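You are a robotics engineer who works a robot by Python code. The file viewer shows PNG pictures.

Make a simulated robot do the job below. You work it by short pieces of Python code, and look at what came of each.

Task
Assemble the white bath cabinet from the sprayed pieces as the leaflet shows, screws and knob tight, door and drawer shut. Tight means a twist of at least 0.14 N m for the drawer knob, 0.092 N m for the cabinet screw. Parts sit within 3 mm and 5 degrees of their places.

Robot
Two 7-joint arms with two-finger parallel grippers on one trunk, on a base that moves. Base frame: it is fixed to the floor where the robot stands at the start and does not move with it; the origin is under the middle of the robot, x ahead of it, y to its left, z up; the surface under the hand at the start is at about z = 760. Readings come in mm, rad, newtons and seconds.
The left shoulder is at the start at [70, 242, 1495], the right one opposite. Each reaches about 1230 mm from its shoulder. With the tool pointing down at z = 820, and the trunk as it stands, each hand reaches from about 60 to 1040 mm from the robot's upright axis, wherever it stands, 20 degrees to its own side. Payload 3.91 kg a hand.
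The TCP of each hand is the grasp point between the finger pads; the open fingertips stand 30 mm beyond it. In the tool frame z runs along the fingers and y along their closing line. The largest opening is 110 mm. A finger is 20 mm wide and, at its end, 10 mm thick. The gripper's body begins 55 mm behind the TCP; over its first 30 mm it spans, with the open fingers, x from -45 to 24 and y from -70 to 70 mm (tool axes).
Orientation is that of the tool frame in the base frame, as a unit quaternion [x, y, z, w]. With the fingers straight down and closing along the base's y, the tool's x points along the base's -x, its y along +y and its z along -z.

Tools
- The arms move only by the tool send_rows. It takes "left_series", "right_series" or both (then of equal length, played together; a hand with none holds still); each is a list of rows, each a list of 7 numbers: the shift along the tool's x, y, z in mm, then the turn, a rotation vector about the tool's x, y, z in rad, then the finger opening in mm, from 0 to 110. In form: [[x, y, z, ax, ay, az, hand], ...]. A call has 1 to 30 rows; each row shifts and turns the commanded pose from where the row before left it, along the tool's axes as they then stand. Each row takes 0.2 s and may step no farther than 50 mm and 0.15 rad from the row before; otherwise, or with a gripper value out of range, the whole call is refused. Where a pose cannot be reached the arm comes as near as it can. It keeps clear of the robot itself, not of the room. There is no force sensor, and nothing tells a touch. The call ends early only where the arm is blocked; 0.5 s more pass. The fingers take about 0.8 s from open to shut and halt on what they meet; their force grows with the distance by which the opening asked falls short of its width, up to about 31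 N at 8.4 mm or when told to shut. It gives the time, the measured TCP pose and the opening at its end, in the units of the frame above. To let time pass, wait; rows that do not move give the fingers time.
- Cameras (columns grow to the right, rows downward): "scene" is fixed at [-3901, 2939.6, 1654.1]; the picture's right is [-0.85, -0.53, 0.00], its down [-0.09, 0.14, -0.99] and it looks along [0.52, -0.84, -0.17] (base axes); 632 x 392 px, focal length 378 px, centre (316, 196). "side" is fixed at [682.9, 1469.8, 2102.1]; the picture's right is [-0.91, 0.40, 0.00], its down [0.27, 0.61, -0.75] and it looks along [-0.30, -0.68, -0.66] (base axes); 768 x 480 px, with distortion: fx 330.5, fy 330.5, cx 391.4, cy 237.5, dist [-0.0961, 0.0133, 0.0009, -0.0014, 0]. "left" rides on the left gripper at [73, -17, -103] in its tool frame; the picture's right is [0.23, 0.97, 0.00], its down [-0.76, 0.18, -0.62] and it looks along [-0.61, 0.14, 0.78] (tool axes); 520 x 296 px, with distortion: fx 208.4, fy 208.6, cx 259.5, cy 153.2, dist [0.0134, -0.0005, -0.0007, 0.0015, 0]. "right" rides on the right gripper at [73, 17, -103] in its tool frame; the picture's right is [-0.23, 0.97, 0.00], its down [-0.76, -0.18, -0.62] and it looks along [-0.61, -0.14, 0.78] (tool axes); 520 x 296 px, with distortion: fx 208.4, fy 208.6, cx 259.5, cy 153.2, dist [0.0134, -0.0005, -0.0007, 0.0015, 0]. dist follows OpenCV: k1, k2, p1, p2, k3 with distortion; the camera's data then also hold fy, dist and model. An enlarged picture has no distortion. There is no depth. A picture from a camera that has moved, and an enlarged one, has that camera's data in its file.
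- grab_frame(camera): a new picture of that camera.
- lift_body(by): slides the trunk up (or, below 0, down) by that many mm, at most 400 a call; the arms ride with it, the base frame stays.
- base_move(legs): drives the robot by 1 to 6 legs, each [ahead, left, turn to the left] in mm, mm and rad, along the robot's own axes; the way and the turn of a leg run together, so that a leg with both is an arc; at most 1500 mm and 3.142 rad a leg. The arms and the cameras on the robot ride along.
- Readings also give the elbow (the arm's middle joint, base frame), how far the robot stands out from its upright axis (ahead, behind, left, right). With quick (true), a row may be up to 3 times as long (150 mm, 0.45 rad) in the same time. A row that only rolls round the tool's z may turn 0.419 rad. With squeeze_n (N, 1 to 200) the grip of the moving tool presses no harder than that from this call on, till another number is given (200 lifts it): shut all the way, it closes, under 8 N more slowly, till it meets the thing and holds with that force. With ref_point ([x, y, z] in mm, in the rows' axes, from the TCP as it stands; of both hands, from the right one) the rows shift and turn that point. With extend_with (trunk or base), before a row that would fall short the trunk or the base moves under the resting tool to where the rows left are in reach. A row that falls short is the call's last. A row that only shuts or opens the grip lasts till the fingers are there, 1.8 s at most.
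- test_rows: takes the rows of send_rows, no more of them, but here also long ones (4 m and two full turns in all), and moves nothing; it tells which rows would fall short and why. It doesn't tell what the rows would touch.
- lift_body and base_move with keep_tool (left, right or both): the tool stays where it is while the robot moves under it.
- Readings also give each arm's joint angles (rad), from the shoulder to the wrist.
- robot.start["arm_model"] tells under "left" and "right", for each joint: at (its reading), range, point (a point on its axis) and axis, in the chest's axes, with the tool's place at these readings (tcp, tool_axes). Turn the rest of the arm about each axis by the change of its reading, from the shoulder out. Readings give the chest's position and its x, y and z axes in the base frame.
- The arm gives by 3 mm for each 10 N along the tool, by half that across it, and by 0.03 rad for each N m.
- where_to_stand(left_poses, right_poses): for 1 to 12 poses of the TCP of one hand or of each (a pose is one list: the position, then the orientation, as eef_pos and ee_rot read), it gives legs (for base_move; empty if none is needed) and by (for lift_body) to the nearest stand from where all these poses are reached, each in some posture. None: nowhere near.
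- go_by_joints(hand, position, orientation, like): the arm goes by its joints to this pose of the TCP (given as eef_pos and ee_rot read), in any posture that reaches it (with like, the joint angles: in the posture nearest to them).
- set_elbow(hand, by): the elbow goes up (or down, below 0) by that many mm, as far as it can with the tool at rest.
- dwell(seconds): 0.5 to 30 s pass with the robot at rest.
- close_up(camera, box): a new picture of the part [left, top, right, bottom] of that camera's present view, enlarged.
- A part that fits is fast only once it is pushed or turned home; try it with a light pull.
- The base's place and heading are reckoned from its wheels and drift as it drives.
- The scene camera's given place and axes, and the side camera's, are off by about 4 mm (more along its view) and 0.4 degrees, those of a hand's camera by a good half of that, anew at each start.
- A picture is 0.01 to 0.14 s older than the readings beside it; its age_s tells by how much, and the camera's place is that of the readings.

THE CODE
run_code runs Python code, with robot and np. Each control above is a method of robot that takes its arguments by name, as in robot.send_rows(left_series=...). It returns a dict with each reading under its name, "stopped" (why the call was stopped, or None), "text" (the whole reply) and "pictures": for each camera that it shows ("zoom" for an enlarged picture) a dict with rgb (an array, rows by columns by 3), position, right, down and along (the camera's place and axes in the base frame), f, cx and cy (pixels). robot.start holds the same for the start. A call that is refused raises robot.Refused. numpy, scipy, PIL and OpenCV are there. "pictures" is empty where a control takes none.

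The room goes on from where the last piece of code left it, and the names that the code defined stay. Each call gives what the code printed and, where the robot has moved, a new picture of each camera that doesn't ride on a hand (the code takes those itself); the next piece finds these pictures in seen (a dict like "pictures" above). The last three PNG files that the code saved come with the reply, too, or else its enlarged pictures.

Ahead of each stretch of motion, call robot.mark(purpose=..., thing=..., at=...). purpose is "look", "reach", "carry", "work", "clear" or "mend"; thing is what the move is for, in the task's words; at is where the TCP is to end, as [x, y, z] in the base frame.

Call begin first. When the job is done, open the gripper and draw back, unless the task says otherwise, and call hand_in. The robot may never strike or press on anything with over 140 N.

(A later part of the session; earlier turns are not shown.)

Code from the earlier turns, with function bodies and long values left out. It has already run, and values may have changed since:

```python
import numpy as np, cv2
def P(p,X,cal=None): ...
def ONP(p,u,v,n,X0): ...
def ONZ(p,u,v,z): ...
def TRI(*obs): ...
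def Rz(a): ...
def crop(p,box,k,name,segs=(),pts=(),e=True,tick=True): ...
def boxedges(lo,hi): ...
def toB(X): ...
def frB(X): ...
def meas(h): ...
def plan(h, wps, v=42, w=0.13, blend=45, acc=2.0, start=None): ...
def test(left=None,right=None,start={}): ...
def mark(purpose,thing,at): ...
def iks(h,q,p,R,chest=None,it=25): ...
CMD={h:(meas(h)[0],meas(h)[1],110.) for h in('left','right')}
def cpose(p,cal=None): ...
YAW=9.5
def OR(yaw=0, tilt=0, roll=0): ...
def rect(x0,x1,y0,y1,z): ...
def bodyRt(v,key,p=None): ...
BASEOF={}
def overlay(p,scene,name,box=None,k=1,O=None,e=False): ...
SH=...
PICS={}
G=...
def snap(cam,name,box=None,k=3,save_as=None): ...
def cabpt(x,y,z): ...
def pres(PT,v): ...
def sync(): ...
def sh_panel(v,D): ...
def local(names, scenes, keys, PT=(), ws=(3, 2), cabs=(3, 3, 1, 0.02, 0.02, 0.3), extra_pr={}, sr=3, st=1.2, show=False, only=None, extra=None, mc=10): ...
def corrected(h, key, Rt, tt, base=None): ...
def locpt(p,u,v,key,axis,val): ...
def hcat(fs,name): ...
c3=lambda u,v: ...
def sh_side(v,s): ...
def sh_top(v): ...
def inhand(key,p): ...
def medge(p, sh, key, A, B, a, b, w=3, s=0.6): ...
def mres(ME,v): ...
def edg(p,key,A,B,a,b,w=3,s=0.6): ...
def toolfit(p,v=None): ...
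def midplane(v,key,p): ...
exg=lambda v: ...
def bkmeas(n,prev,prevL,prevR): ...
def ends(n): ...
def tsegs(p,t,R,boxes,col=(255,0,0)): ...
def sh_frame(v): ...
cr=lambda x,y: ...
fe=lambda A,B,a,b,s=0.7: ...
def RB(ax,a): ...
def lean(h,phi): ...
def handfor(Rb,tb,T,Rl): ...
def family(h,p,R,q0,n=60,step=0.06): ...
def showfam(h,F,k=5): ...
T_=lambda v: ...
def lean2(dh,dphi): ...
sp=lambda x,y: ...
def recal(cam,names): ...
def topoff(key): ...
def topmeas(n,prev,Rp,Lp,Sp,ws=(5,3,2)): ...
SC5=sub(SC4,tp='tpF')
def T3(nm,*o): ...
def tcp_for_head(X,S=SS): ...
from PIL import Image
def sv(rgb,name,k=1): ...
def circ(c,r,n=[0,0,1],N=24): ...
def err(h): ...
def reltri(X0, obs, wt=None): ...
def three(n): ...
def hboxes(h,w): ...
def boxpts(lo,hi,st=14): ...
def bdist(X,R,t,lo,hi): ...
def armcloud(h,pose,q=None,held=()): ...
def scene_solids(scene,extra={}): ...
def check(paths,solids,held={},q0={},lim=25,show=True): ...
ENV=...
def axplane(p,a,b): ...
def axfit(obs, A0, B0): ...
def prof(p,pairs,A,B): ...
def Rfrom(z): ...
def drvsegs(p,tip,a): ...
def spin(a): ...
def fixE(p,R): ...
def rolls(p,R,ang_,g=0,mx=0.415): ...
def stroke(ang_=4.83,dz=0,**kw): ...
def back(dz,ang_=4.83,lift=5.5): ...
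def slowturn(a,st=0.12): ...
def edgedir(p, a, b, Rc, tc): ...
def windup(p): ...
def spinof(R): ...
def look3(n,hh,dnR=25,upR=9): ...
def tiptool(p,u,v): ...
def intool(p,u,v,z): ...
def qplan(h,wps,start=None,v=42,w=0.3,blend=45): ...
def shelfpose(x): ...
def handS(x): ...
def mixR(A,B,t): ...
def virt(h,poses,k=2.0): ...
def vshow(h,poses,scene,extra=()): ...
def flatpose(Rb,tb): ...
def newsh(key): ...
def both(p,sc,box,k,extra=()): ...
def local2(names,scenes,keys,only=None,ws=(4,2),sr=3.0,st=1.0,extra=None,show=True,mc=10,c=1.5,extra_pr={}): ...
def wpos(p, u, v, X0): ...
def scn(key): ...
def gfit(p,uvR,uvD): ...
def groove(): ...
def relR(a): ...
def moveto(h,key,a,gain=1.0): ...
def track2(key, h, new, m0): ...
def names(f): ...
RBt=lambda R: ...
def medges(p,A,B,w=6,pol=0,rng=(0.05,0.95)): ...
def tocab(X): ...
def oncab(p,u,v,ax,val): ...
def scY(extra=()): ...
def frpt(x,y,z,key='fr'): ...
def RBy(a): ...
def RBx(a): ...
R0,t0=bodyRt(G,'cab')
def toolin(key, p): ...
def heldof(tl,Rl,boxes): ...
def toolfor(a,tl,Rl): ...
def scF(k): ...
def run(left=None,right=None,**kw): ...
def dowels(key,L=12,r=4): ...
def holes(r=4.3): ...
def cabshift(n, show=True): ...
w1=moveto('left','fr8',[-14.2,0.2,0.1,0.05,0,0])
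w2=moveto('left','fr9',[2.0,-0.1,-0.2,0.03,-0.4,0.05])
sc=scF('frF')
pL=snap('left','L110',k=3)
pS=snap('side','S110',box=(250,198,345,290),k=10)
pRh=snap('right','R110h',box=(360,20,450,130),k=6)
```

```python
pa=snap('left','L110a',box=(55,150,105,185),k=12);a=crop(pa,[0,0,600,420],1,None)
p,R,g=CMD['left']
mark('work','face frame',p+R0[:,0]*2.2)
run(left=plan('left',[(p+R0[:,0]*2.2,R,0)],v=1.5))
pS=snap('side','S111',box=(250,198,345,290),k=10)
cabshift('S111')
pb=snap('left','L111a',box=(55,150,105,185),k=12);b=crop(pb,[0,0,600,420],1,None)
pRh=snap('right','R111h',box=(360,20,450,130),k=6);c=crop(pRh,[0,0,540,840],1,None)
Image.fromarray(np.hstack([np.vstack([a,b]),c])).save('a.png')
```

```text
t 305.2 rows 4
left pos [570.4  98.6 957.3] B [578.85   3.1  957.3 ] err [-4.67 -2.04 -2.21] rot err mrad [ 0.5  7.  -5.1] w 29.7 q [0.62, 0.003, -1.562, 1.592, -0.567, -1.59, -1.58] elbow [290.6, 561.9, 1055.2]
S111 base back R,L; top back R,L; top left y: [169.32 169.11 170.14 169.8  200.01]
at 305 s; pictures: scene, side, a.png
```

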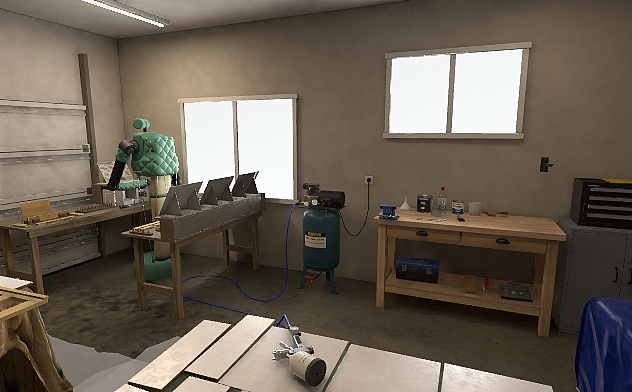

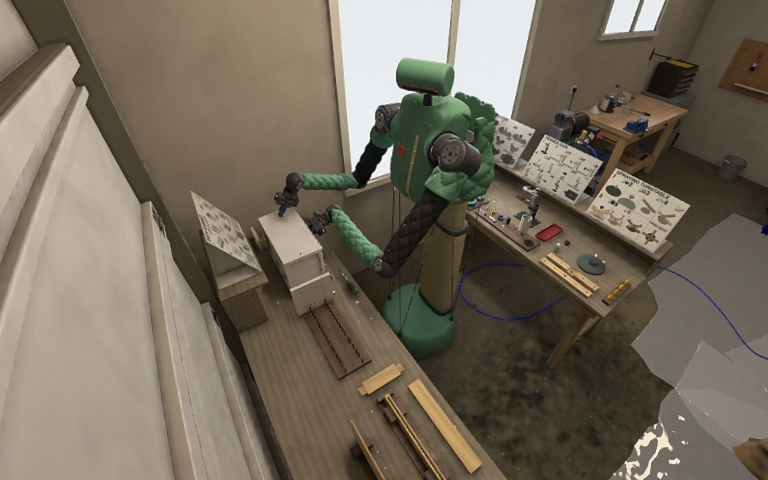

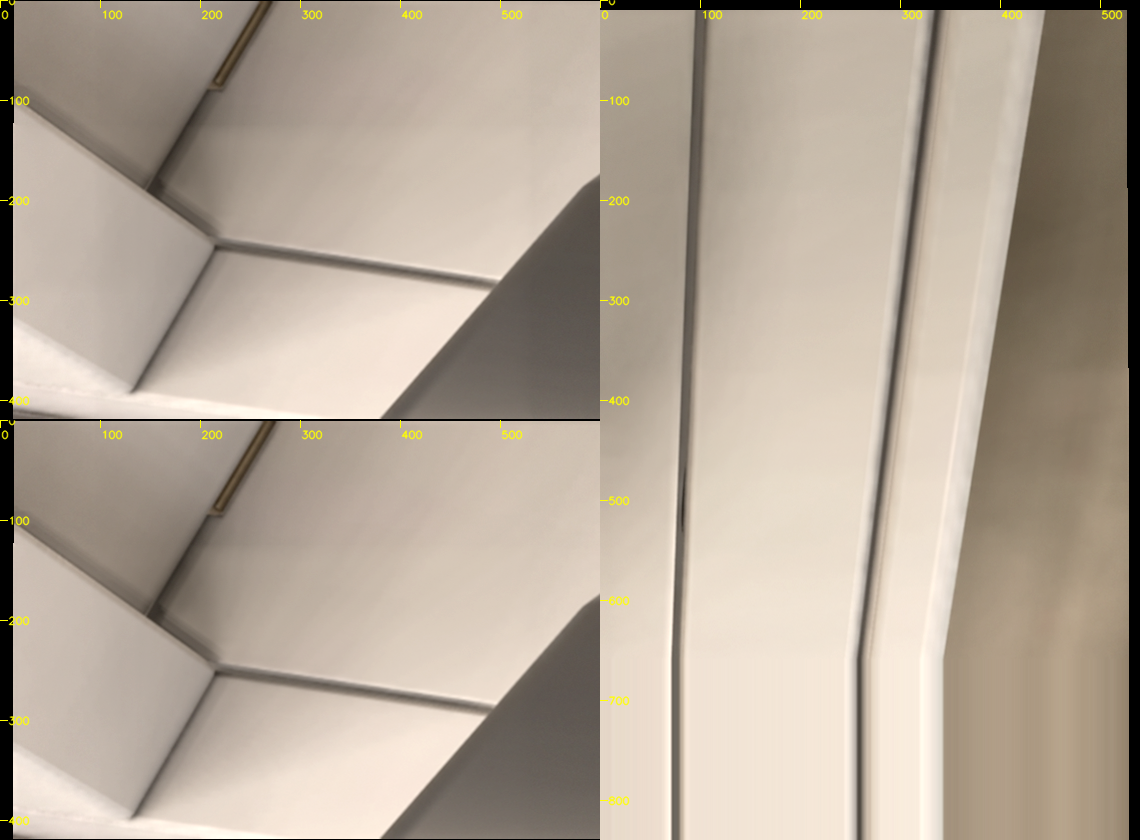

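```python
pD=snap('side','S111d',box=(215,195,290,275),k=10)
a=crop(pD,[0,0,750,800],1,None)
b=crop(PICS['R98'],[0,0,560,640],1.25,None)
Image.fromarray(np.hstack([a,b])).save('a.png')
print([ (n,) for n in PICS if n[0] in 'RL'][:400].__len__())
# which pictures see the drawer?
X=frB([710,-300,820])
for n,p in PICS.items():
    o,Rc=cpose(p);q=(X-o)@Rc
    if q[2]>30:
        uv=P(p,X);H,W=p['rgb'].shape[:2]
        if 0<uv[0]<W and 0<uv[1]<H*0.85: print(n,toB(o).round(),uv.round(),end=' | ')
```

```text
235
R0 [ 659. -134. 1100.] [356. 310.] | R1 [ 658. -136. 1101.] [363. 314.] | R2 [ 397. -163. 1076.] [273. 335.] | S1 [ 908. 1343. 2103.] [203. 159.] | L15 [ 603. -173. 1109.] [187. 248.] | L19 [ 728.  118. 1301.] [661. 473.] | L20 [ 729.  117. 1297.] [363. 480.] | L21 [ 728.  119. 1283.] [365. 474.] | L22 [ 727.  115. 1302.] [364. 478.] | L23 [ 727.  113. 1298.] [359. 492.] | S23 [ 908. 1343. 2103.] [203. 159.] | L24 [ 728.  112. 1297.] [356. 503.] | S24 [ 908. 1343. 2103.] [203. 159.] | L25 [ 728.  112. 1295.] [358. 496.] | S25 [ 908. 1343. 2103.] [203. 159.] | S26 [ 908. 1343. 2103.] [203. 159.] | S27 [ 908. 1343. 2103.] [203. 249.] | S33 [ 908. 1343. 2103.] [173. 369.] | S34 [ 908. 1343. 2103.] [173. 368.] | S35 [ 908. 1342. 2102.] [173. 368.] | L37 [ 489.  435. 1101.] [643. 393.] | S37 [ 908. 1343. 2103.] [203. 188.] | L38 [ 489.  435. 1101.] [643. 393.] | S38 [ 908. 1343. 2103.] [203. 188.] | L39 [ 489.  435. 1101.] [643. 392.] | S39 [ 908. 1343. 2103.] [203. 188.] | L40 [ 488.  435. 1101.] [644. 392.] | S40 [ 908. 1343. 2103.] [203. 189.] | L44 [ 486.  434. 1102.] [498. 207.] | L54 [ 406.  461. 1115.] [432. 211.] | L56 [ 407.  418. 1070.] [414. 224.] | Lw86 [ 730. -109. 1304.] [779. 208.] | Lw87 [ 750. -173. 1303.] [816.   3.] | R93 [ 400. -267.  974.] [16. 26.]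 | L93 [362.  25. 892.] [618. 285.] | S93 [ 908. 1342. 2103.] [188. 335.] | S93b [ 908. 1343. 2103.] [88. 84.] | R94 [ 400. -267.  974.] [16. 26.] | S94 [ 908. 1342. 2103.] [188. 335.] | R95 [ 401. -266.  974.] [14. 24.] | S95 [ 908. 1343. 2103.] [188. 335.] | L95 [370.  26. 895.] [607. 290.] | R96 [ 400. -267.  974.] [17. 27.] | S96 [ 908. 1342. 2103.] [188. 335.] | R97 [ 400. -267.  974.] [16. 26.] | S97 [ 908. 1342. 2103.] [188. 335.] | R98 [ 400. -267.  975.] [16. 25.] | S98 [ 908. 1343. 2103.] [188. 335.] | R101 [ 400. -267.  975.] [15. 25.] | S101 [ 908. 1343. 2103.] [188. 335.] | S102 [ 908. 1342. 2103.] [188. 335.] | S103 [ 908. 1343. 2103.] [188. 335.] | L106 [ 474.   29. 1079.] [1242.  427.] | S106 [ 908. 1343. 2103.] [188. 335.] | L107 [ 473.   29. 1078.] [1241.  421.] | S107 [ 908. 1343. 2103.] [187. 335.] | L108 [ 496.   20. 1068.] [1262.  439.] | S108 [ 908. 1342. 2103.] [188. 335.] | L109 [ 507.   20. 1069.] [1267.  453.] | S109 [ 908. 1342. 2103.] [188. 335.] | L110 [ 511.   20. 1068.] [1267.  465.] | S110 [ 908. 1343. 2103.] [188. 335.] | S111 [ 908. 1343. 2103.] [188. 335.] | S111d [ 908. 1343. 2103.] [538. 365.] |
at 305 s; pictures: a.png
```

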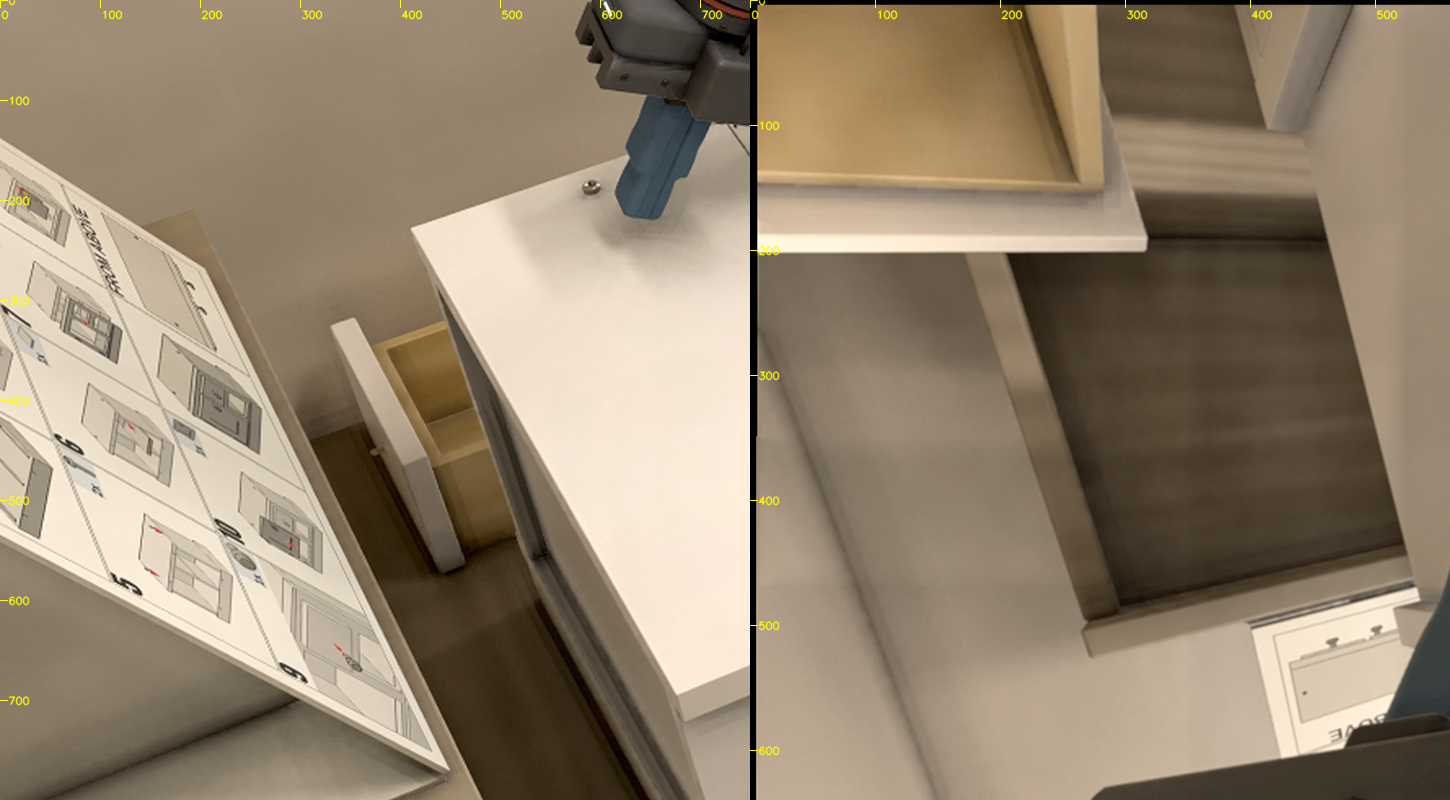

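```python
pD=PICS['S111d'];pr=PICS['R98']
for nm,a,b in [('panel top rear left',(317,188),(429,457)),('panel top front left',(317,201),(405,464)),('stand top front right',(272,526),(196,210))]:
    X,r=TRI((pr,*a),(pD,*b));print(nm,toB(X).round(1),r)
for nm,uv,z in [('far front',(331,325),850),('far rear',(354,318),850),('bottom front left',(443,573),760.5),('bottom rear left',(465,565),760.5),('wall foot',(310,440),760.5),('wall foot',(360,423),760.5)]:
    print(nm,toB(ONZ(pD,*uv,z)).round(1))
print(PICS['R0']['rgb'].shape,PICS['S1']['rgb'].shape,PICS['R2']['rgb'].shape)
a=crop(PICS['R0'],[150,130,560,480],2,None);b=crop(PICS['S1'],[110,60,310,235],4,None)
Image.fromarray(np.hstack([a,b])).save('a.png')
```

```text
panel top rear left [ 790.1 -223.4  843.7] [0.28, 0.28]
panel top front left [ 803.4 -223.3  845.4] [0.14, 0.14]
stand top front right [ 853.3 -284.9 1006.9] [0.08, 0.08]
far front [ 805.7 -362.5  850. ]
far rear [ 792.6 -361.7  850. ]
bottom front left [ 804.5 -222.9  760.5]
bottom rear left [ 791.8 -222.6  760.5]
wall foot [ 838.4 -381.5  760.5]
wall foot [ 808.7 -380.8  760.5]
(700, 1470, 3) (1170, 1080, 3) (645, 1560, 3)
at 305 s; pictures: a.png
```

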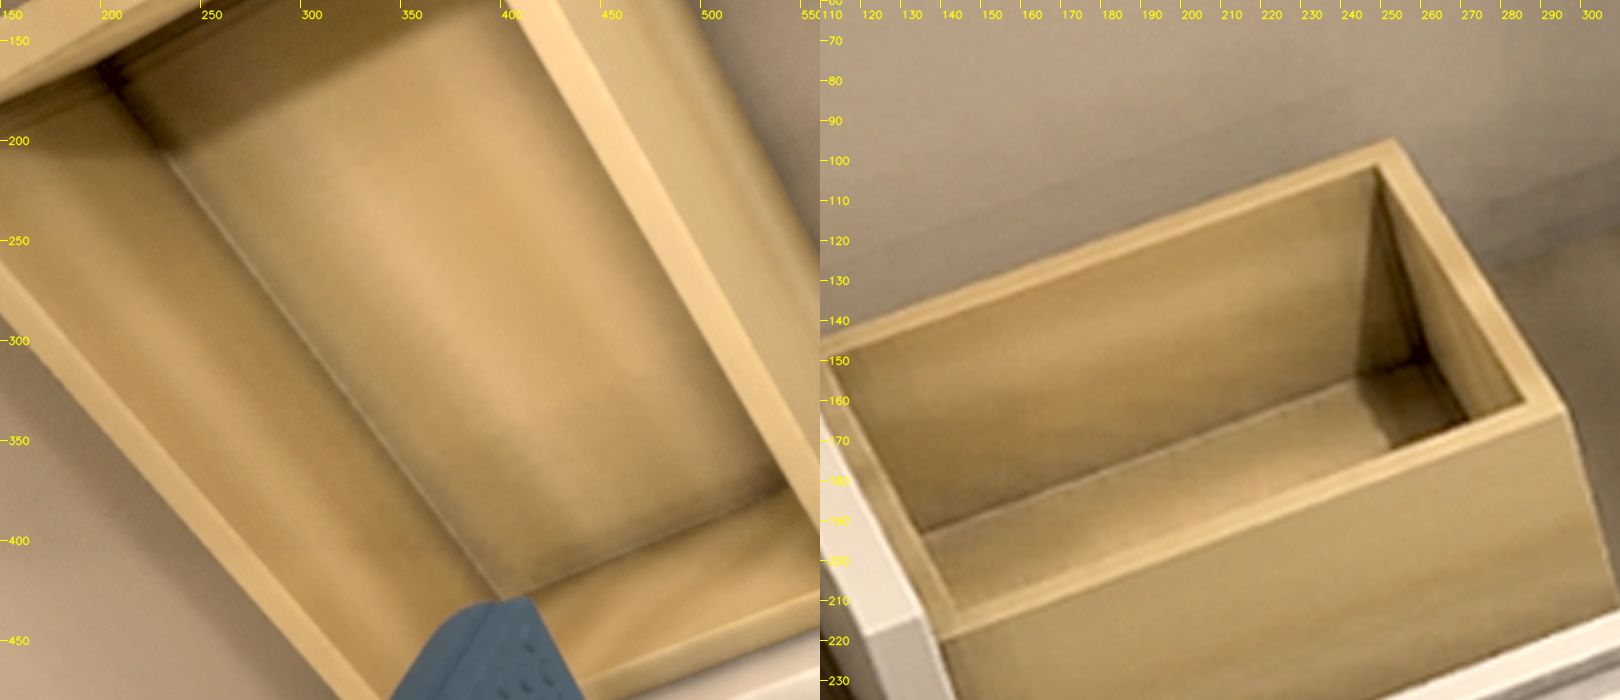

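```python
def fam2(h,p,R,q0,k=4):
    F=family(h,p,R,q0);showfam(h,F,k)
qg=np.array([0.43,0.54,-0.16,1.14,0.55,-1.56,-1.67])
for P_ in ([400,-64,1000],[553,-64,1000]):
    for lean in (0,-20,20):
        R=RBx(lean)@OR(-90,0);print(P_,lean,(Rz(-YAW)@R)[:,2].round(2))
        q,e=iks('right',[0.3,0.9,-0.6,2.2,0.5,-1.8,1.5],frB(P_),R,it=300);print(round(e,1))
        if e<1: fam2('right',frB(P_),R,q,6)
```

```text
[400, -64, 1000] 0 [ 0.  0. -1.]
0.0
[ 1.73  1.2  -2.55  2.37  0.94 -0.99  2.91] [ 277. -451. 1483.]
[ 1.52  1.28 -2.3   2.37  0.94 -1.08  2.83] [ 240. -464. 1446.]
[ 1.29  1.32 -2.04  2.37  0.94 -1.14  2.78] [ 214. -469. 1418.]
[ 1.05  1.34 -1.78  2.37  0.94 -1.19  2.74] [ 193. -471. 1395.]
[ 0.81  1.35 -1.52  2.37  0.93 -1.24  2.7 ] [ 174. -472. 1373.]
[ 0.57  1.34 -1.26  2.37  0.92 -1.29  2.66] [ 156. -470. 1351.]
[ 0.33  1.31 -1.    2.37  0.91 -1.34  2.62] [ 135. -466. 1326.]
[ 0.11  1.25 -0.74  2.37  0.9  -1.41  2.56] [ 108. -458. 1292.]
[-0.09  1.15 -0.49  2.37  0.86 -1.51  2.48] [  72. -438. 1243.]
[-0.23  0.99 -0.28  2.37  0.8  -1.65  2.35] [  27. -397. 1175.]
[-0.29  0.79 -0.12  2.37  0.71 -1.8   2.19] [ -15. -330. 1102.]
[-0.31  0.58 -0.01  2.37  0.58 -1.94  2.  ] [ -42. -244. 1038.]
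[400, -64, 1000] -20 [-0.   -0.34 -0.94]
0.0
[ 1.35  1.15 -2.15  2.38  0.84 -1.49  2.99] [ 300. -434. 1406.]
[ 1.13  1.19 -1.9   2.38  0.81 -1.57  2.92] [ 266. -442. 1370.]
[ 0.9   1.21 -1.64  2.38  0.78 -1.63  2.86] [ 236. -445. 1337.]
[ 0.67  1.2  -1.38  2.38  0.75 -1.69  2.8 ] [ 207. -444. 1304.]
[ 0.44  1.17 -1.12  2.38  0.71 -1.76  2.72] [ 176. -438. 1270.]
[ 0.22  1.12 -0.87  2.38  0.65 -1.83  2.63] [ 141. -425. 1229.]
[ 0.03  1.02 -0.64  2.38  0.57 -1.91  2.51] [ 100. -400. 1179.]
[-0.11  0.88 -0.44  2.38  0.46 -2.    2.35] [  54. -356. 1121.]
[400, -64, 1000] 20 [ 0.    0.34 -0.94]
0.1
[ 1.6   1.4  -2.39  2.31  1.22 -0.73  2.5 ] [ 178. -482. 1456.]
[ 1.36  1.43 -2.13  2.31  1.22 -0.78  2.47] [ 161. -484. 1438.]
[ 1.12  1.44 -1.87  2.31  1.22 -0.81  2.45] [ 148. -485. 1425.]
[ 0.87  1.45 -1.6   2.31  1.22 -0.84  2.44] [ 137. -485. 1413.]
[ 0.63  1.45 -1.34  2.31  1.22 -0.87  2.42] [ 127. -485. 1401.]
[ 0.38  1.43 -1.08  2.31  1.21 -0.91  2.4 ] [ 115. -484. 1388.]
[ 0.14  1.41 -0.82  2.31  1.21 -0.95  2.38] [ 101. -482. 1370.]
[-0.09  1.36 -0.56  2.31  1.2  -1.02  2.35] [  79. -476. 1343.]
[-0.28  1.25 -0.31  2.31  1.18 -1.14  2.3 ] [  43. -461. 1294.]
[-0.38  1.06 -0.12  2.31  1.14 -1.33  2.21] [  -5. -421. 1218.]
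[-0.4   0.84  0.02  2.31  1.07 -1.54  2.11] [ -46. -353. 1134.]
[-0.38  0.62  0.13  2.31  0.98 -1.74  1.98] [ -67. -265. 1059.]
[-0.33  0.4   0.22  2.31  0.85 -1.93  1.83] [ -67. -167. 1002.]
[553, -64, 1000] 0 [ 0.  0. -1.]
0.0
[ 1.8   0.98 -2.53  2.1   1.25 -0.86  2.74] [ 376. -393. 1524.]
[ 1.62  1.09 -2.28  2.1   1.21 -1.    2.68] [ 338. -419. 1470.]
[ 1.41  1.15 -2.02  2.1   1.18 -1.11  2.63] [ 308. -432. 1424.]
[ 1.19  1.17 -1.76  2.1   1.15 -1.2   2.59] [ 282. -438. 1384.]
[ 0.97  1.18 -1.49  2.1   1.11 -1.29  2.55] [ 260. -438. 1346.]
[ 0.75  1.16 -1.23  2.1   1.08 -1.37  2.5 ] [ 237. -434. 1307.]
[ 0.53  1.12 -0.97  2.1   1.03 -1.46  2.45] [ 213. -424. 1262.]
[ 0.34  1.03 -0.72  2.1   0.97 -1.58  2.38] [ 185. -403. 1208.]
[ 0.18  0.91 -0.49  2.1   0.88 -1.71  2.28] [ 156. -365. 1145.]
[ 0.08  0.74 -0.3   2.1   0.76 -1.85  2.14] [ 129. -306. 1078.]
[ 0.03  0.56 -0.14  2.1   0.6  -1.98  1.98] [ 112. -230. 1021.]
[553, -64, 1000] -20 [-0.   -0.34 -0.94]
0.0
[ 1.77  0.83 -2.53  2.11  1.14 -1.16  2.96] [ 440. -339. 1528.]
[ 1.61  0.95 -2.3   2.11  1.08 -1.31  2.88] [ 399. -377. 1469.]
[ 1.41  1.02 -2.05  2.11  1.02 -1.44  2.81] [ 364. -398. 1415.]
[ 1.2   1.06 -1.79  2.11  0.97 -1.54  2.75] [ 333. -408. 1366.]
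[ 0.99  1.07 -1.54  2.11  0.91 -1.63  2.68] [ 304. -410. 1320.]
[ 0.77  1.05 -1.28  2.11  0.85 -1.72  2.61] [ 276. -405. 1274.]
[ 0.57  1.01 -1.03  2.11  0.77 -1.81  2.52] [ 246. -392. 1224.]
[ 0.38  0.92 -0.79  2.11  0.67 -1.9   2.41] [ 214. -367. 1169.]
[ 0.23  0.81 -0.58  2.11  0.54 -2.    2.26] [ 181. -327. 1110.]
[553, -64, 1000] 20 [ 0.    0.34 -0.94]
0.0
[ 1.82  1.09 -2.56  2.05  1.61 -0.58  2.33] [ 330. -423. 1517.]
[ 1.63  1.18 -2.31  2.05  1.54 -0.71  2.33] [ 293. -443. 1470.]
[ 1.42  1.23 -2.04  2.05  1.49 -0.8   2.32] [ 266. -452. 1431.]
[ 1.2   1.26 -1.78  2.05  1.46 -0.89  2.31] [ 245. -456. 1399.]
[ 0.97  1.26 -1.51  2.05  1.42 -0.96  2.3 ] [ 225. -457. 1368.]
[ 0.74  1.25 -1.25  2.05  1.39 -1.04  2.28] [ 207. -454. 1337.]
[ 0.52  1.21 -0.98  2.05  1.35 -1.12  2.26] [ 186. -448. 1300.]
[ 0.31  1.14 -0.72  2.05  1.3  -1.23  2.24] [ 163. -434. 1254.]
[ 0.15  1.03 -0.48  2.05  1.24 -1.37  2.19] [ 136. -405. 1194.]
[ 0.04  0.86 -0.26  2.05  1.14 -1.55  2.12] [ 110. -355. 1123.]
[-0.01  0.67 -0.09  2.05  1.02 -1.74  2.02] [  93. -282. 1054.]
[-0.02  0.47  0.05  2.05  0.88 -1.91  1.89] [  90. -195. 1000.]
at 305 s; pictures: none, as the robot has not moved
```

```python
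G.update(dict(dwW=127.,dwD=156.,dwZ0=3.,dwZ1=68.,dwt=8.,dpW=149.,dpH=85.,dpT=14.,dpY=0.))
def sh_drawer(v):
    # origin: panel's inner face, bottom, centre of the box; x into the cabinet
    W,D,z0,z1,t=v['dwW']/2,v['dwD'],v['dwZ0'],v['dwZ1'],v['dwt'];pw,ph,pt,py=v['dpW']/2,v['dpH'],v['dpT'],v['dpY']
    Bx=[([-pt,py-pw,0],[0,py+pw,ph]),([0,-W,z0],[t,W,z1]),([D-t,-W,z0],[D,W,z1]),([0,-W,z0],[D,-W+t,z1]),([0,W-t,z0],[D,W,z1]),([0,-W,z0],[D,W,z0+t])]
    E=list(boxedges([-pt,py-pw,0],[0,py+pw,ph]))+list(boxedges([0,-W,z0],[D,W,z1]))+rect(t,D-t,-W+t,W-t,z1)
    return Bx,E
SH['drawer']=sh_drawer
G['dw']=np.array([790.5,-298.5,760.6,0,0,0.]);BASEOF['dw']=Rz(180)
def scD(k='dw'): return scF('frF')+[('drawer',k)]
ENV2={**ENV,'stand':([851,-287,988],[1060,270,1008]),'leg':([855,-283,760],[1060,-262,990]),'driver':([462,150,760],[494,366,790]),'rack':([600,300,760],[760,730,818]),'knob':([486,-355,760],[518,-324,798]),'block':([470,-360,760],[525,-230,773])}
SOLD=scene_solids(scD(),ENV2)
p,R,g=CMD['left'];pm=meas('left')[0]
Rw=OR(-58,88,180);pw=frB([508,108,955])
plL=plan('left',[(p-R0[:,0]*50,R,46,20),(pw,Rw,46)],v=36,w=0.12,blend=[15,0],start=(p-R0[:,0]*3.5,R,46))
Rd=RBx(-10)@OR(90,0);print((Rz(-YAW)@Rd).round(2))
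pdh=frB([770,-262,965])
pr_,Rr_,_=CMD['right']
plR=plan('right',[(frB([720,-255,1085]),mixR(Rr_,Rd,0.6),40),(pdh,Rd,60)],v=36,w=0.12,blend=[45,0])
q=check({'left':plL,'right':plR},SOLD,lim=45)
pdg=frB([778,-285,841])
plR2=plan('right',[(pdg,Rd,60)],start=plR[-1],v=20)
q2=check({'right':plR2},SOLD,lim=45,q0=q)
a=vshow('right',{'left':plL[-1],'right':plR[-1]},scD())
G['dwV']=np.array([-16-156-10,-99.7,108.5-3+2,0,0,0.]);BASEOF['dwV']='cab'
b=vshow('left',{'left':plL[-1],'right':(cabpt(-186,-87,188),RBx(10)@OR(-90,0),22)},scD('dwV'))
Image.fromarray(np.vstack([a,b])).save('a.png')
overlay(PICS['S111d'],scD(),'b.png',e=True)
```

```text
[[ 0.   -1.   -0.  ]
 [-0.98 -0.   -0.17]
 [ 0.17  0.   -0.98]]
left N 13 end q [ 0.84  0.44 -1.88  1.86 -1.19 -0.71 -1.11] elbowB [ 432.  734. 1146.] ikerr 0.0 margins {}
right N 11 end q [ 0.41  0.61 -0.2   1.45  0.46 -1.78 -1.51] elbowB [ 274. -252. 1085.] ikerr 0.1 margins {}
   near ('left', 'hand', 'dvY') (14.2, 0)
   near ('left', 'hand', 'sfF') (19.0, 0)
   near ('left', 'hand', 'frF') (8.1, 1)
   near ('right', 'hand', 'rsY') (25.5, 2)
   near ('right', 'hand', 'tpY') (14.1, 2)
   near ('right', 'hand', 'stand') (25.2, 10)
   near ('right', 'hand', 'leaflet') (39.0, 12)
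   near ('right', 'hand', 'leg') (39.0, 12)
right N 9 end q [ 0.41  0.56 -0.24  1.2   0.42 -1.55 -1.57] elbowB [ 280. -229. 1071.] ikerr 0.0 margins {}
   near ('right', 'hand', 'rsY') (43.2, 2)
   near ('right', 'hand', 'tpY') (29.1, 0)
   near ('right', 'hand', 'stand') (20.0, 5)
   near ('right', 'hand', 'leaflet') (36.8, 2)
   near ('right', 'hand', 'leg') (21.0, 8)
   near ('right', 'wrist', 'leaflet') (35.0, 8)
   near ('right', 'arm', 'tpY') (19.6, 8)
   near ('right', 'wrist', 'tpY') (24.2, 6)
   near ('right', 'arm', 'frF') (16.6, 8)
   near ('right', 'hand', 'dw') (1.3, 5)
   near ('right', 'arm', 'rsY') (34.6, 8)
   near ('right', 'hand', 'wall') (37.4, 8)
   near ('right', 'wrist', 'stand') (23.7, 8)
   near ('right', 'wrist', 'rsY') (39.4, 8)
   near ('right', 'wrist', 'leg') (34.5, 8)
at 305 s; pictures: a.png, b.png
```

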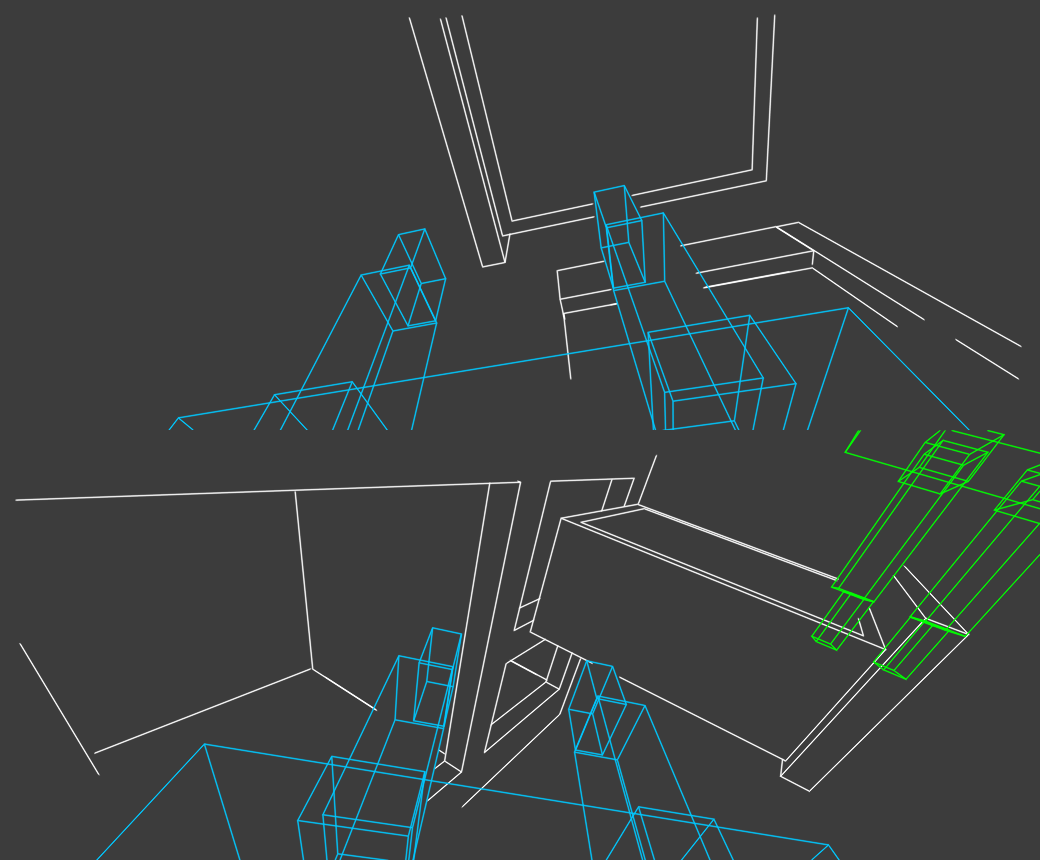

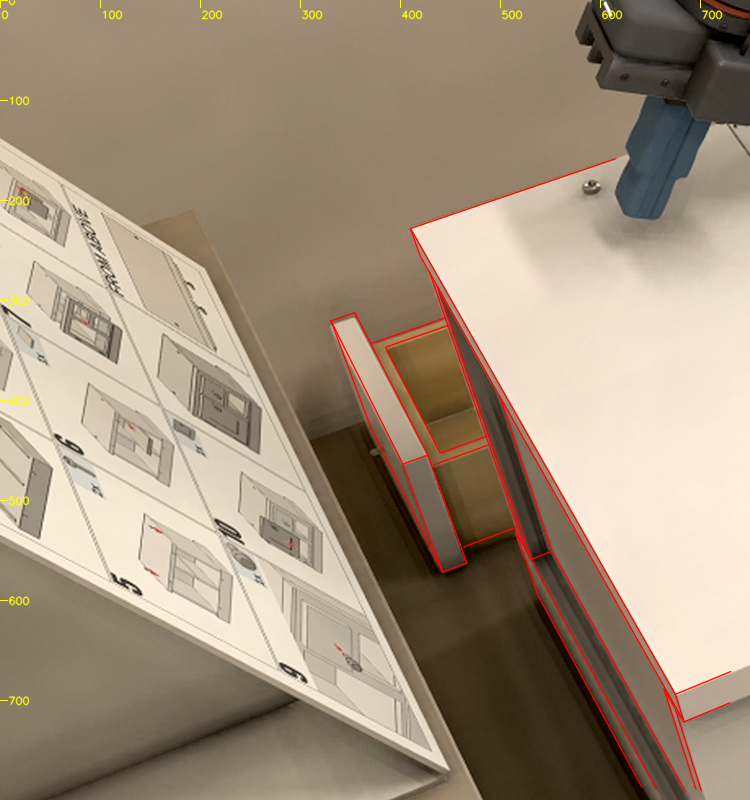

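```python
p,R,g=CMD['left']
pw=frB([508,108,968])
s0=(p-R0[:,0]*3.0,R,46)
plL=[s0,s0,s0]+plan('left',[(p-R0[:,0]*52,R,46,20),(pw,Rw,46)],v=36,w=0.12,blend=[15,0],start=s0)
Rd=RBx(-7)@OR(90,0);pdh=frB([772,-268,965])
plR=plan('right',[(frB([720,-258,1088]),mixR(Rr_,Rd,0.6),40),(pdh,Rd,60)],v=27,w=0.10,blend=[45,0])
print(len(plL),len(plR))
q=check({'left':plL,'right':plR},SOLD,lim=30)
r=test(left=plL,right=plR);assert 'every row is in reach' in r['text']
mark('reach','drawer',pdh)
run(left=plL,right=plR)
pR=snap('right','R112',k=3);pL=snap('left','L112',k=3);pS=snap('side','S112',box=(225,190,345,290),k=8)
sc=scD()
overlay(pR,sc,'a.png',e=True);overlay(pL,sc,'b.png',e=True);overlay(pS,sc,'c.png',e=True)
```

```text
16 14
left N 16 end q [ 0.85  0.45 -1.87  1.89 -1.16 -0.71 -1.14] elbowB [ 434.  737. 1150.] ikerr 0.1 margins {}
right N 14 end q [ 0.42  0.6  -0.18  1.42  0.5  -1.77 -1.54] elbowB [ 276. -253. 1086.] ikerr 0.1 margins {}
   near ('left', 'hand', 'dvY') (14.2, 3)
   near ('left', 'hand', 'sfF') (19.0, 0)
   near ('left', 'hand', 'frF') (8.1, 4)
   near ('right', 'hand', 'tpY') (14.9, 1)
   near ('right', 'hand', 'rsY') (26.5, 3)
   near ('right', 'hand', 'stand') (23.8, 15)
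test 16 every row is in reach
t 309.1 rows 16
left pos [483.2 191.1 965.9] B [508.11 108.73 965.9 ] err [-0.01  0.74 -2.1 ] rot err mrad [-1.9  3.1  1.5] w 45.8 q [0.855, 0.436, -1.901, 1.881, -1.162, -0.735, -1.145] elbow [309.1, 799.2, 1154.6]
right pos [ 805.2 -135.8  966.3] B [ 771.74 -266.83  966.3 ] err [-0.45  1.11  1.3 ] rot err mrad [ 4.5 -2.2  0.3] w 60.0 q [0.393, 0.618, -0.173, 1.443, 0.525, -1.756, -1.531] elbow [303.0, -204.4, 1099.3]
at 309 s; pictures: scene, side, a.png, b.png, c.png
```

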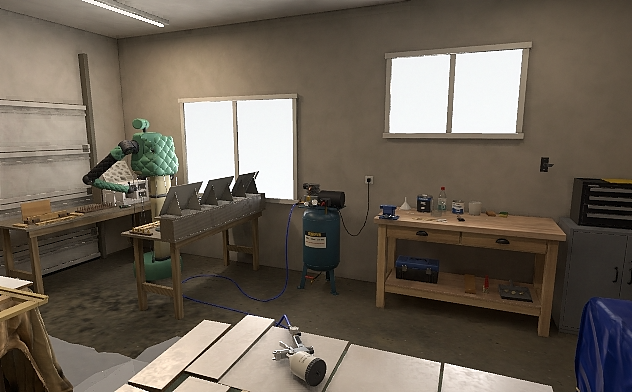

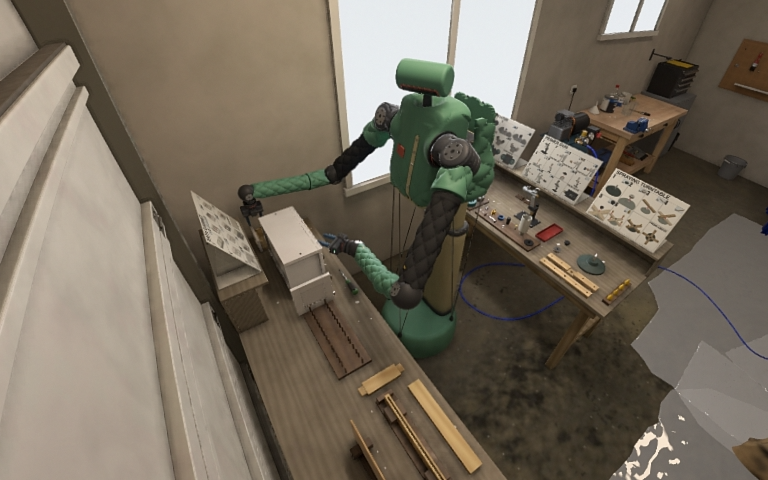

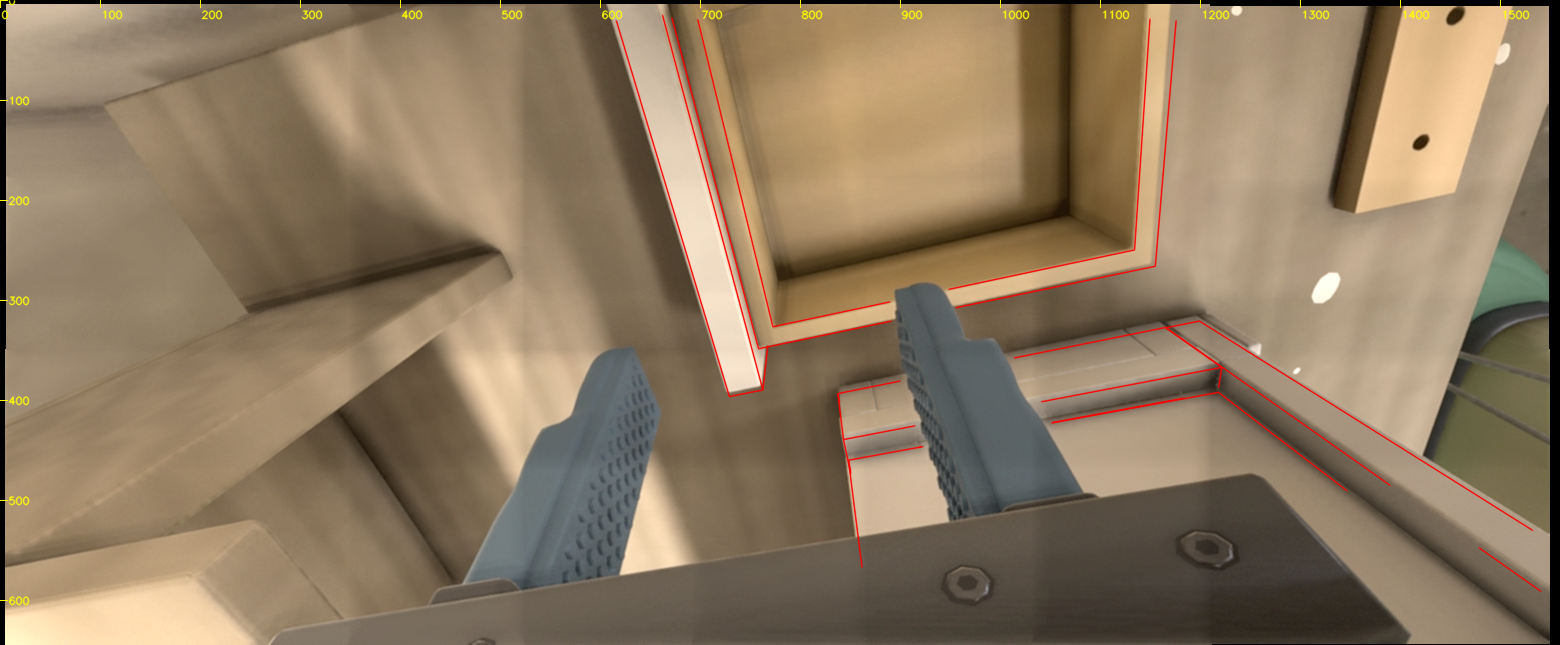

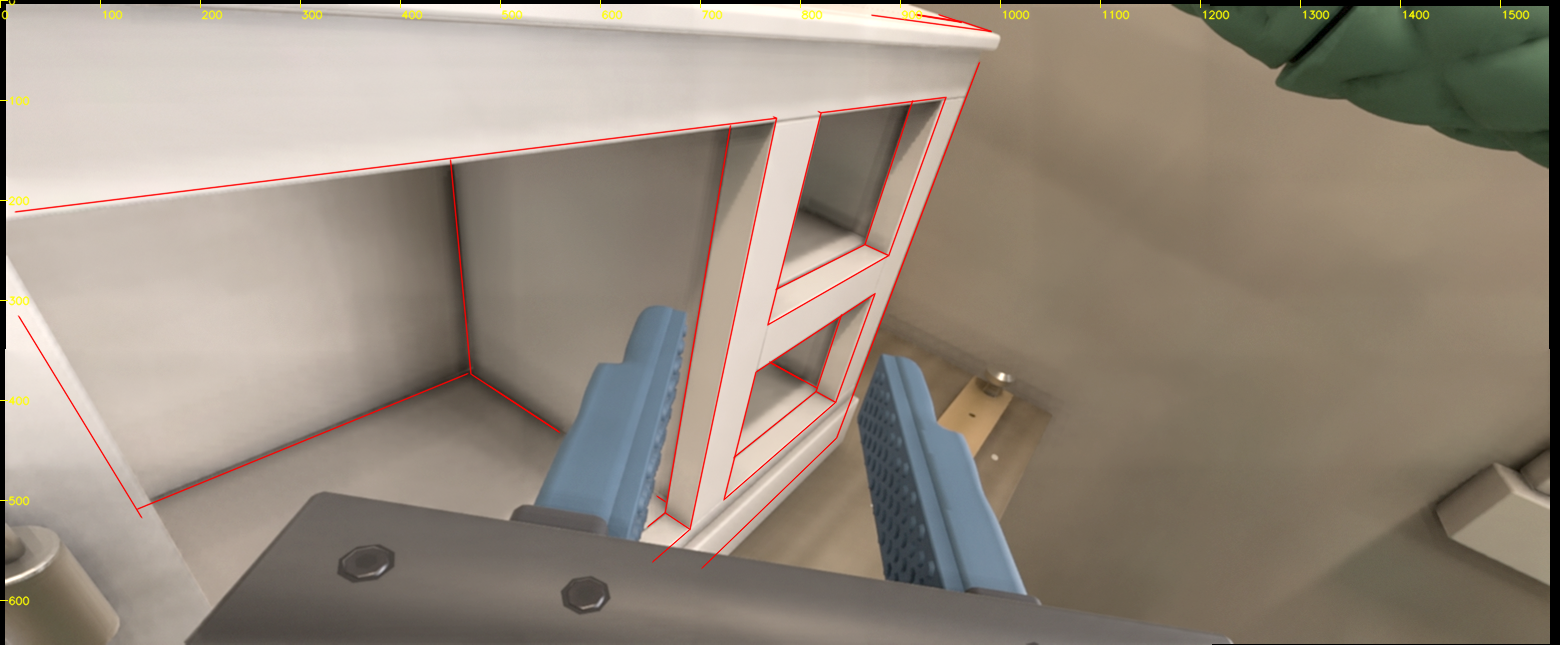

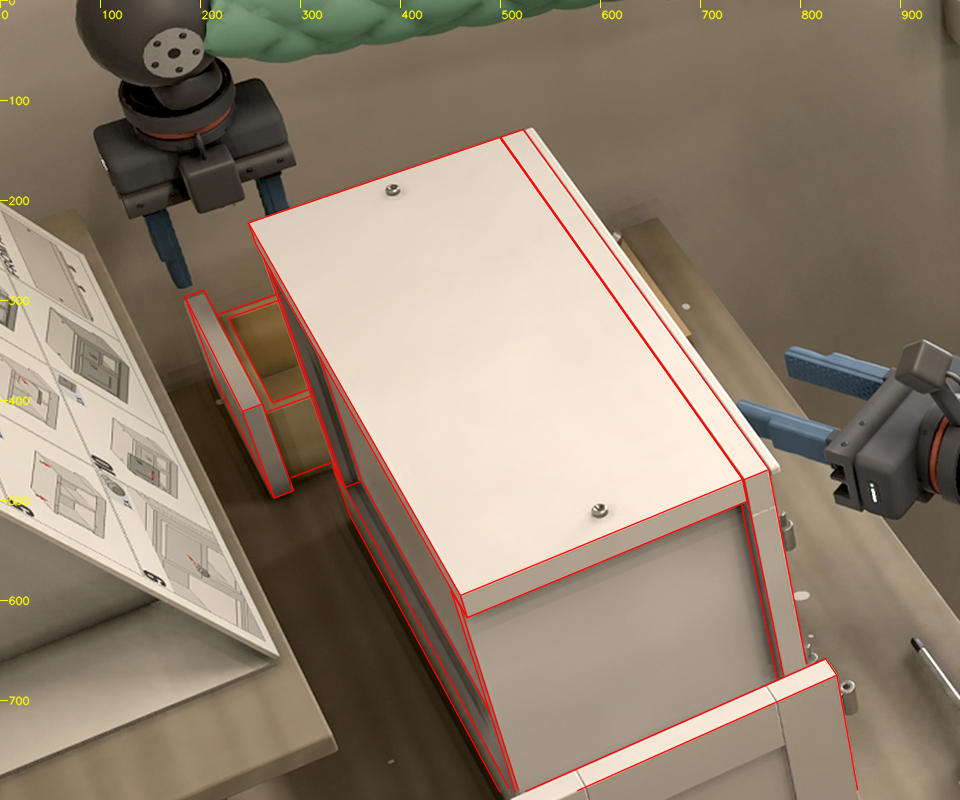

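```python
scd=[('drawer','dw')]
full=scD()
old=[s for s in SC5 if s[0] in('base',)]+scd
keys={'dw':[2,2,1,0.3,1.5,1],'dwW':2,'dwD':3,'dwZ0':2,'dwZ1':2,'dwt':1,'dpW':3,'dpH':2,'dpT':1,'dpY':0.3}
u=local2(['R112','S112','S111d','R98','S1','R2'],[full,full,full,scd,scd,scd],keys,ws=(7,4,2),only=['dw','cab','frF','rsY'],show=False)
print({k:np.round(G[k],2).tolist() for k in keys})
overlay(PICS['R112'],full,'a.png',box=[560,0,1260,450],k=2,e=True)
a=overlay(PICS['S1'],scd,None,box=[60,70,330,330],k=3,e=True);b=overlay(PICS['R2'],scd,None,box=[100,180,490,570],k=2,e=True)
Image.fromarray(np.hstack([a,b])).save('b.png')
```

```text
{'dw': [790.91, -296.39, 760.84, -0.09, -0.26, 0.39], 'dwW': 126.45, 'dwD': 155.35, 'dwZ0': 0.48, 'dwZ1': 68.18, 'dwt': 7.61, 'dpW': 144.8, 'dpH': 85.07, 'dpT': 14.64, 'dpY': 0.03}
at 309 s; pictures: a.png, b.png
```

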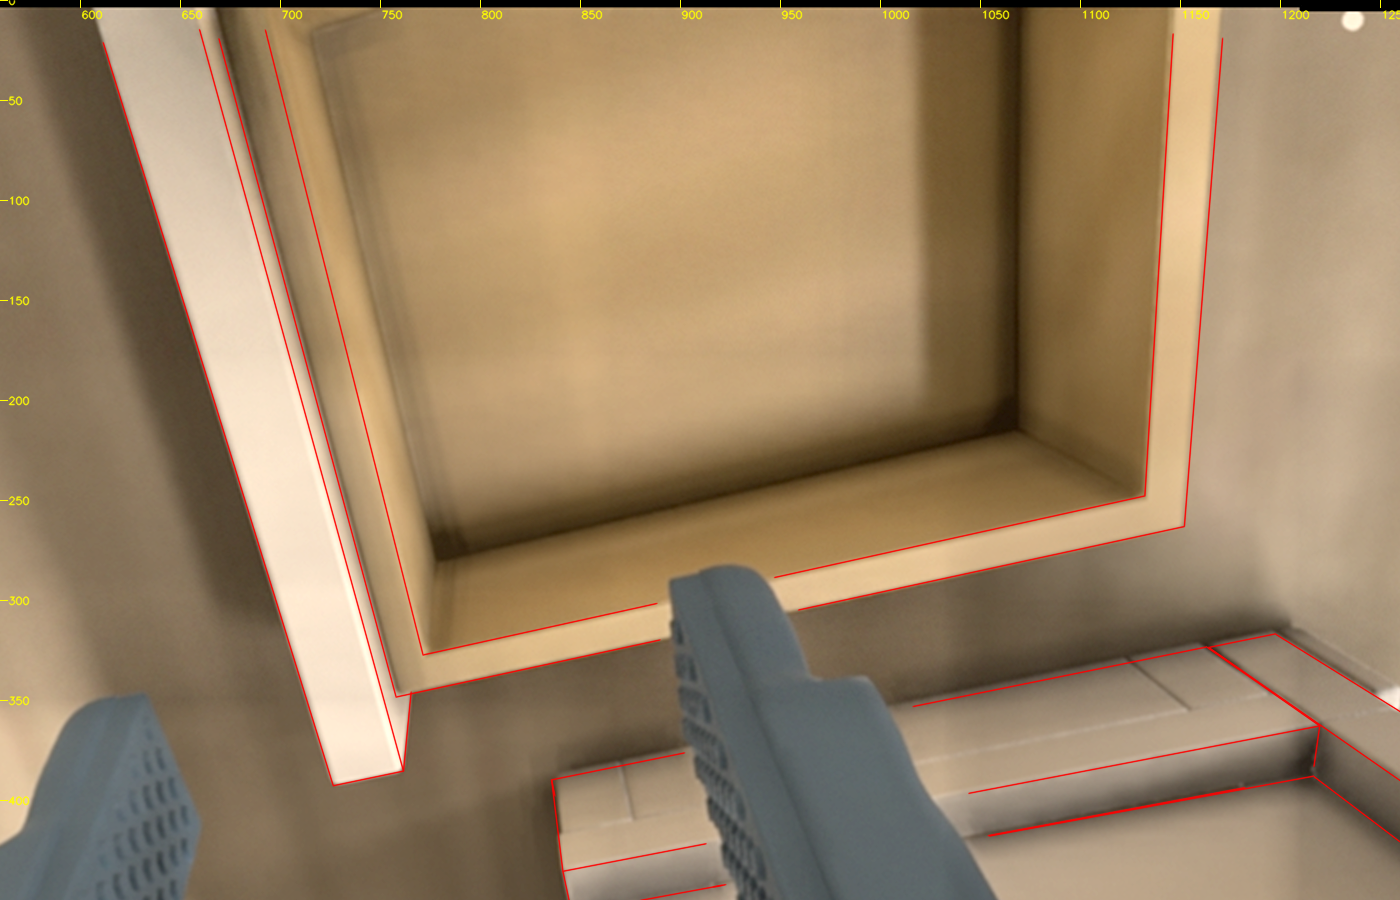

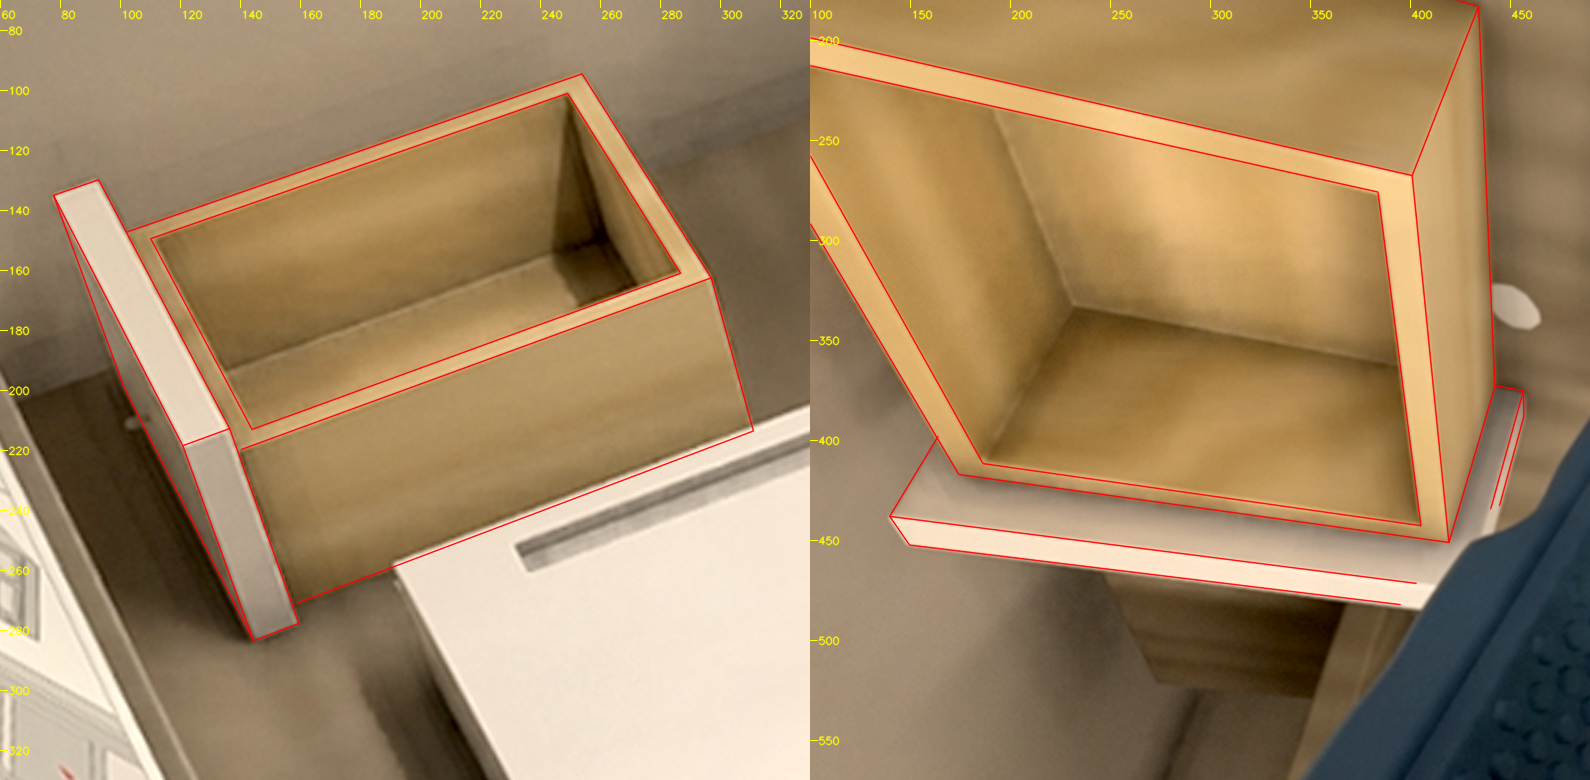

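```python
Rdw,tdw=bodyRt(G,'dw')
def todw(X,key='dw'):
    R,t=bodyRt(G,key);return (np.array(X)-t)@R
for n,uvs in (('S1',[(102.5,211.5),(109,209.5)]),('S111d',[(371,453),(384,449)])):
    for uv in uvs: print(n,todw(ONP(PICS[n],*uv,Rdw[:,1],tdw)).round(1))
p=PICS['R112']
print('leg foot',toB(ONZ(p,500,252,760.5)).round(1),toB(ONZ(p,512,277,760.5)).round(1))
print('board corner',toB(ONZ(p,200,572,1007)).round(1),toB(ONZ(p,253,520,990)).round(1))
print('bench edge',toB(ONZ(p,105,105,760.5)).round(1),toB(ONZ(p,380,5,760.5)).round(1))
tl_,Rl_=toolin('dw',p);print(tl_,todw(meas('right')[0]),todw(CMD['right'][0]))
Rdg=Rz(G['dw'][5])@RBx(-7)@OR(90,0)
pdg=tdw+Rdw@np.array([9.5,-11.5,81]);print(toB(pdg))
SOLD=scene_solids(scD(),ENV2)
pl=plan('right',[(pdg-Rdg[:,2]*55,Rdg,60),(pdg,Rdg,60,16)],v=24,blend=25)
check({'right':pl},SOLD,lim=35)
```

```text
S1 [-22.5  -0.   42.5]
S1 [-16.4  -0.   42.1]
S111d [-22.6   0.   42.6]
S111d [-15.2   0.   42.1]
leg foot [ 912.8 -283.4  760.5] [ 912.5 -270.6  760.5]
board corner [ 851.8 -284.8 1007. ] [ 859.  -282.7  990. ]
bench edge [1057.3 -381.2  760.5] [ 916.1 -385.7  760.5]
[ 17.61 -29.69 203.53] [ 18.03 -29.37 205.59] [ 17.79 -28.2  204.29]
[ 780.97 -284.83  841.78]
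right N 8 end q [ 0.42  0.56 -0.23  1.19  0.47 -1.54 -1.6 ] elbowB [ 283. -229. 1075.] ikerr 0.0 margins {}
   near ('right', 'hand', 'stand') (14.9, 4)
   near ('right', 'hand', 'leaflet') (31.4, 2)
   near ('right', 'hand', 'leg') (18.0, 5)
   near ('right', 'hand', 'dw') (5.7, 6)
   near ('right', 'wrist', 'leaflet') (32.2, 7)
   near ('right', 'arm', 'frF') (23.0, 7)
   near ('right', 'arm', 'tpY') (25.6, 7)
   near ('right', 'hand', 'wall') (32.3, 7)
   near ('right', 'wrist', 'stand') (21.7, 7)
   near ('right', 'wrist', 'leg') (32.5, 7)
at 309 s; pictures: none, as the robot has not moved
```

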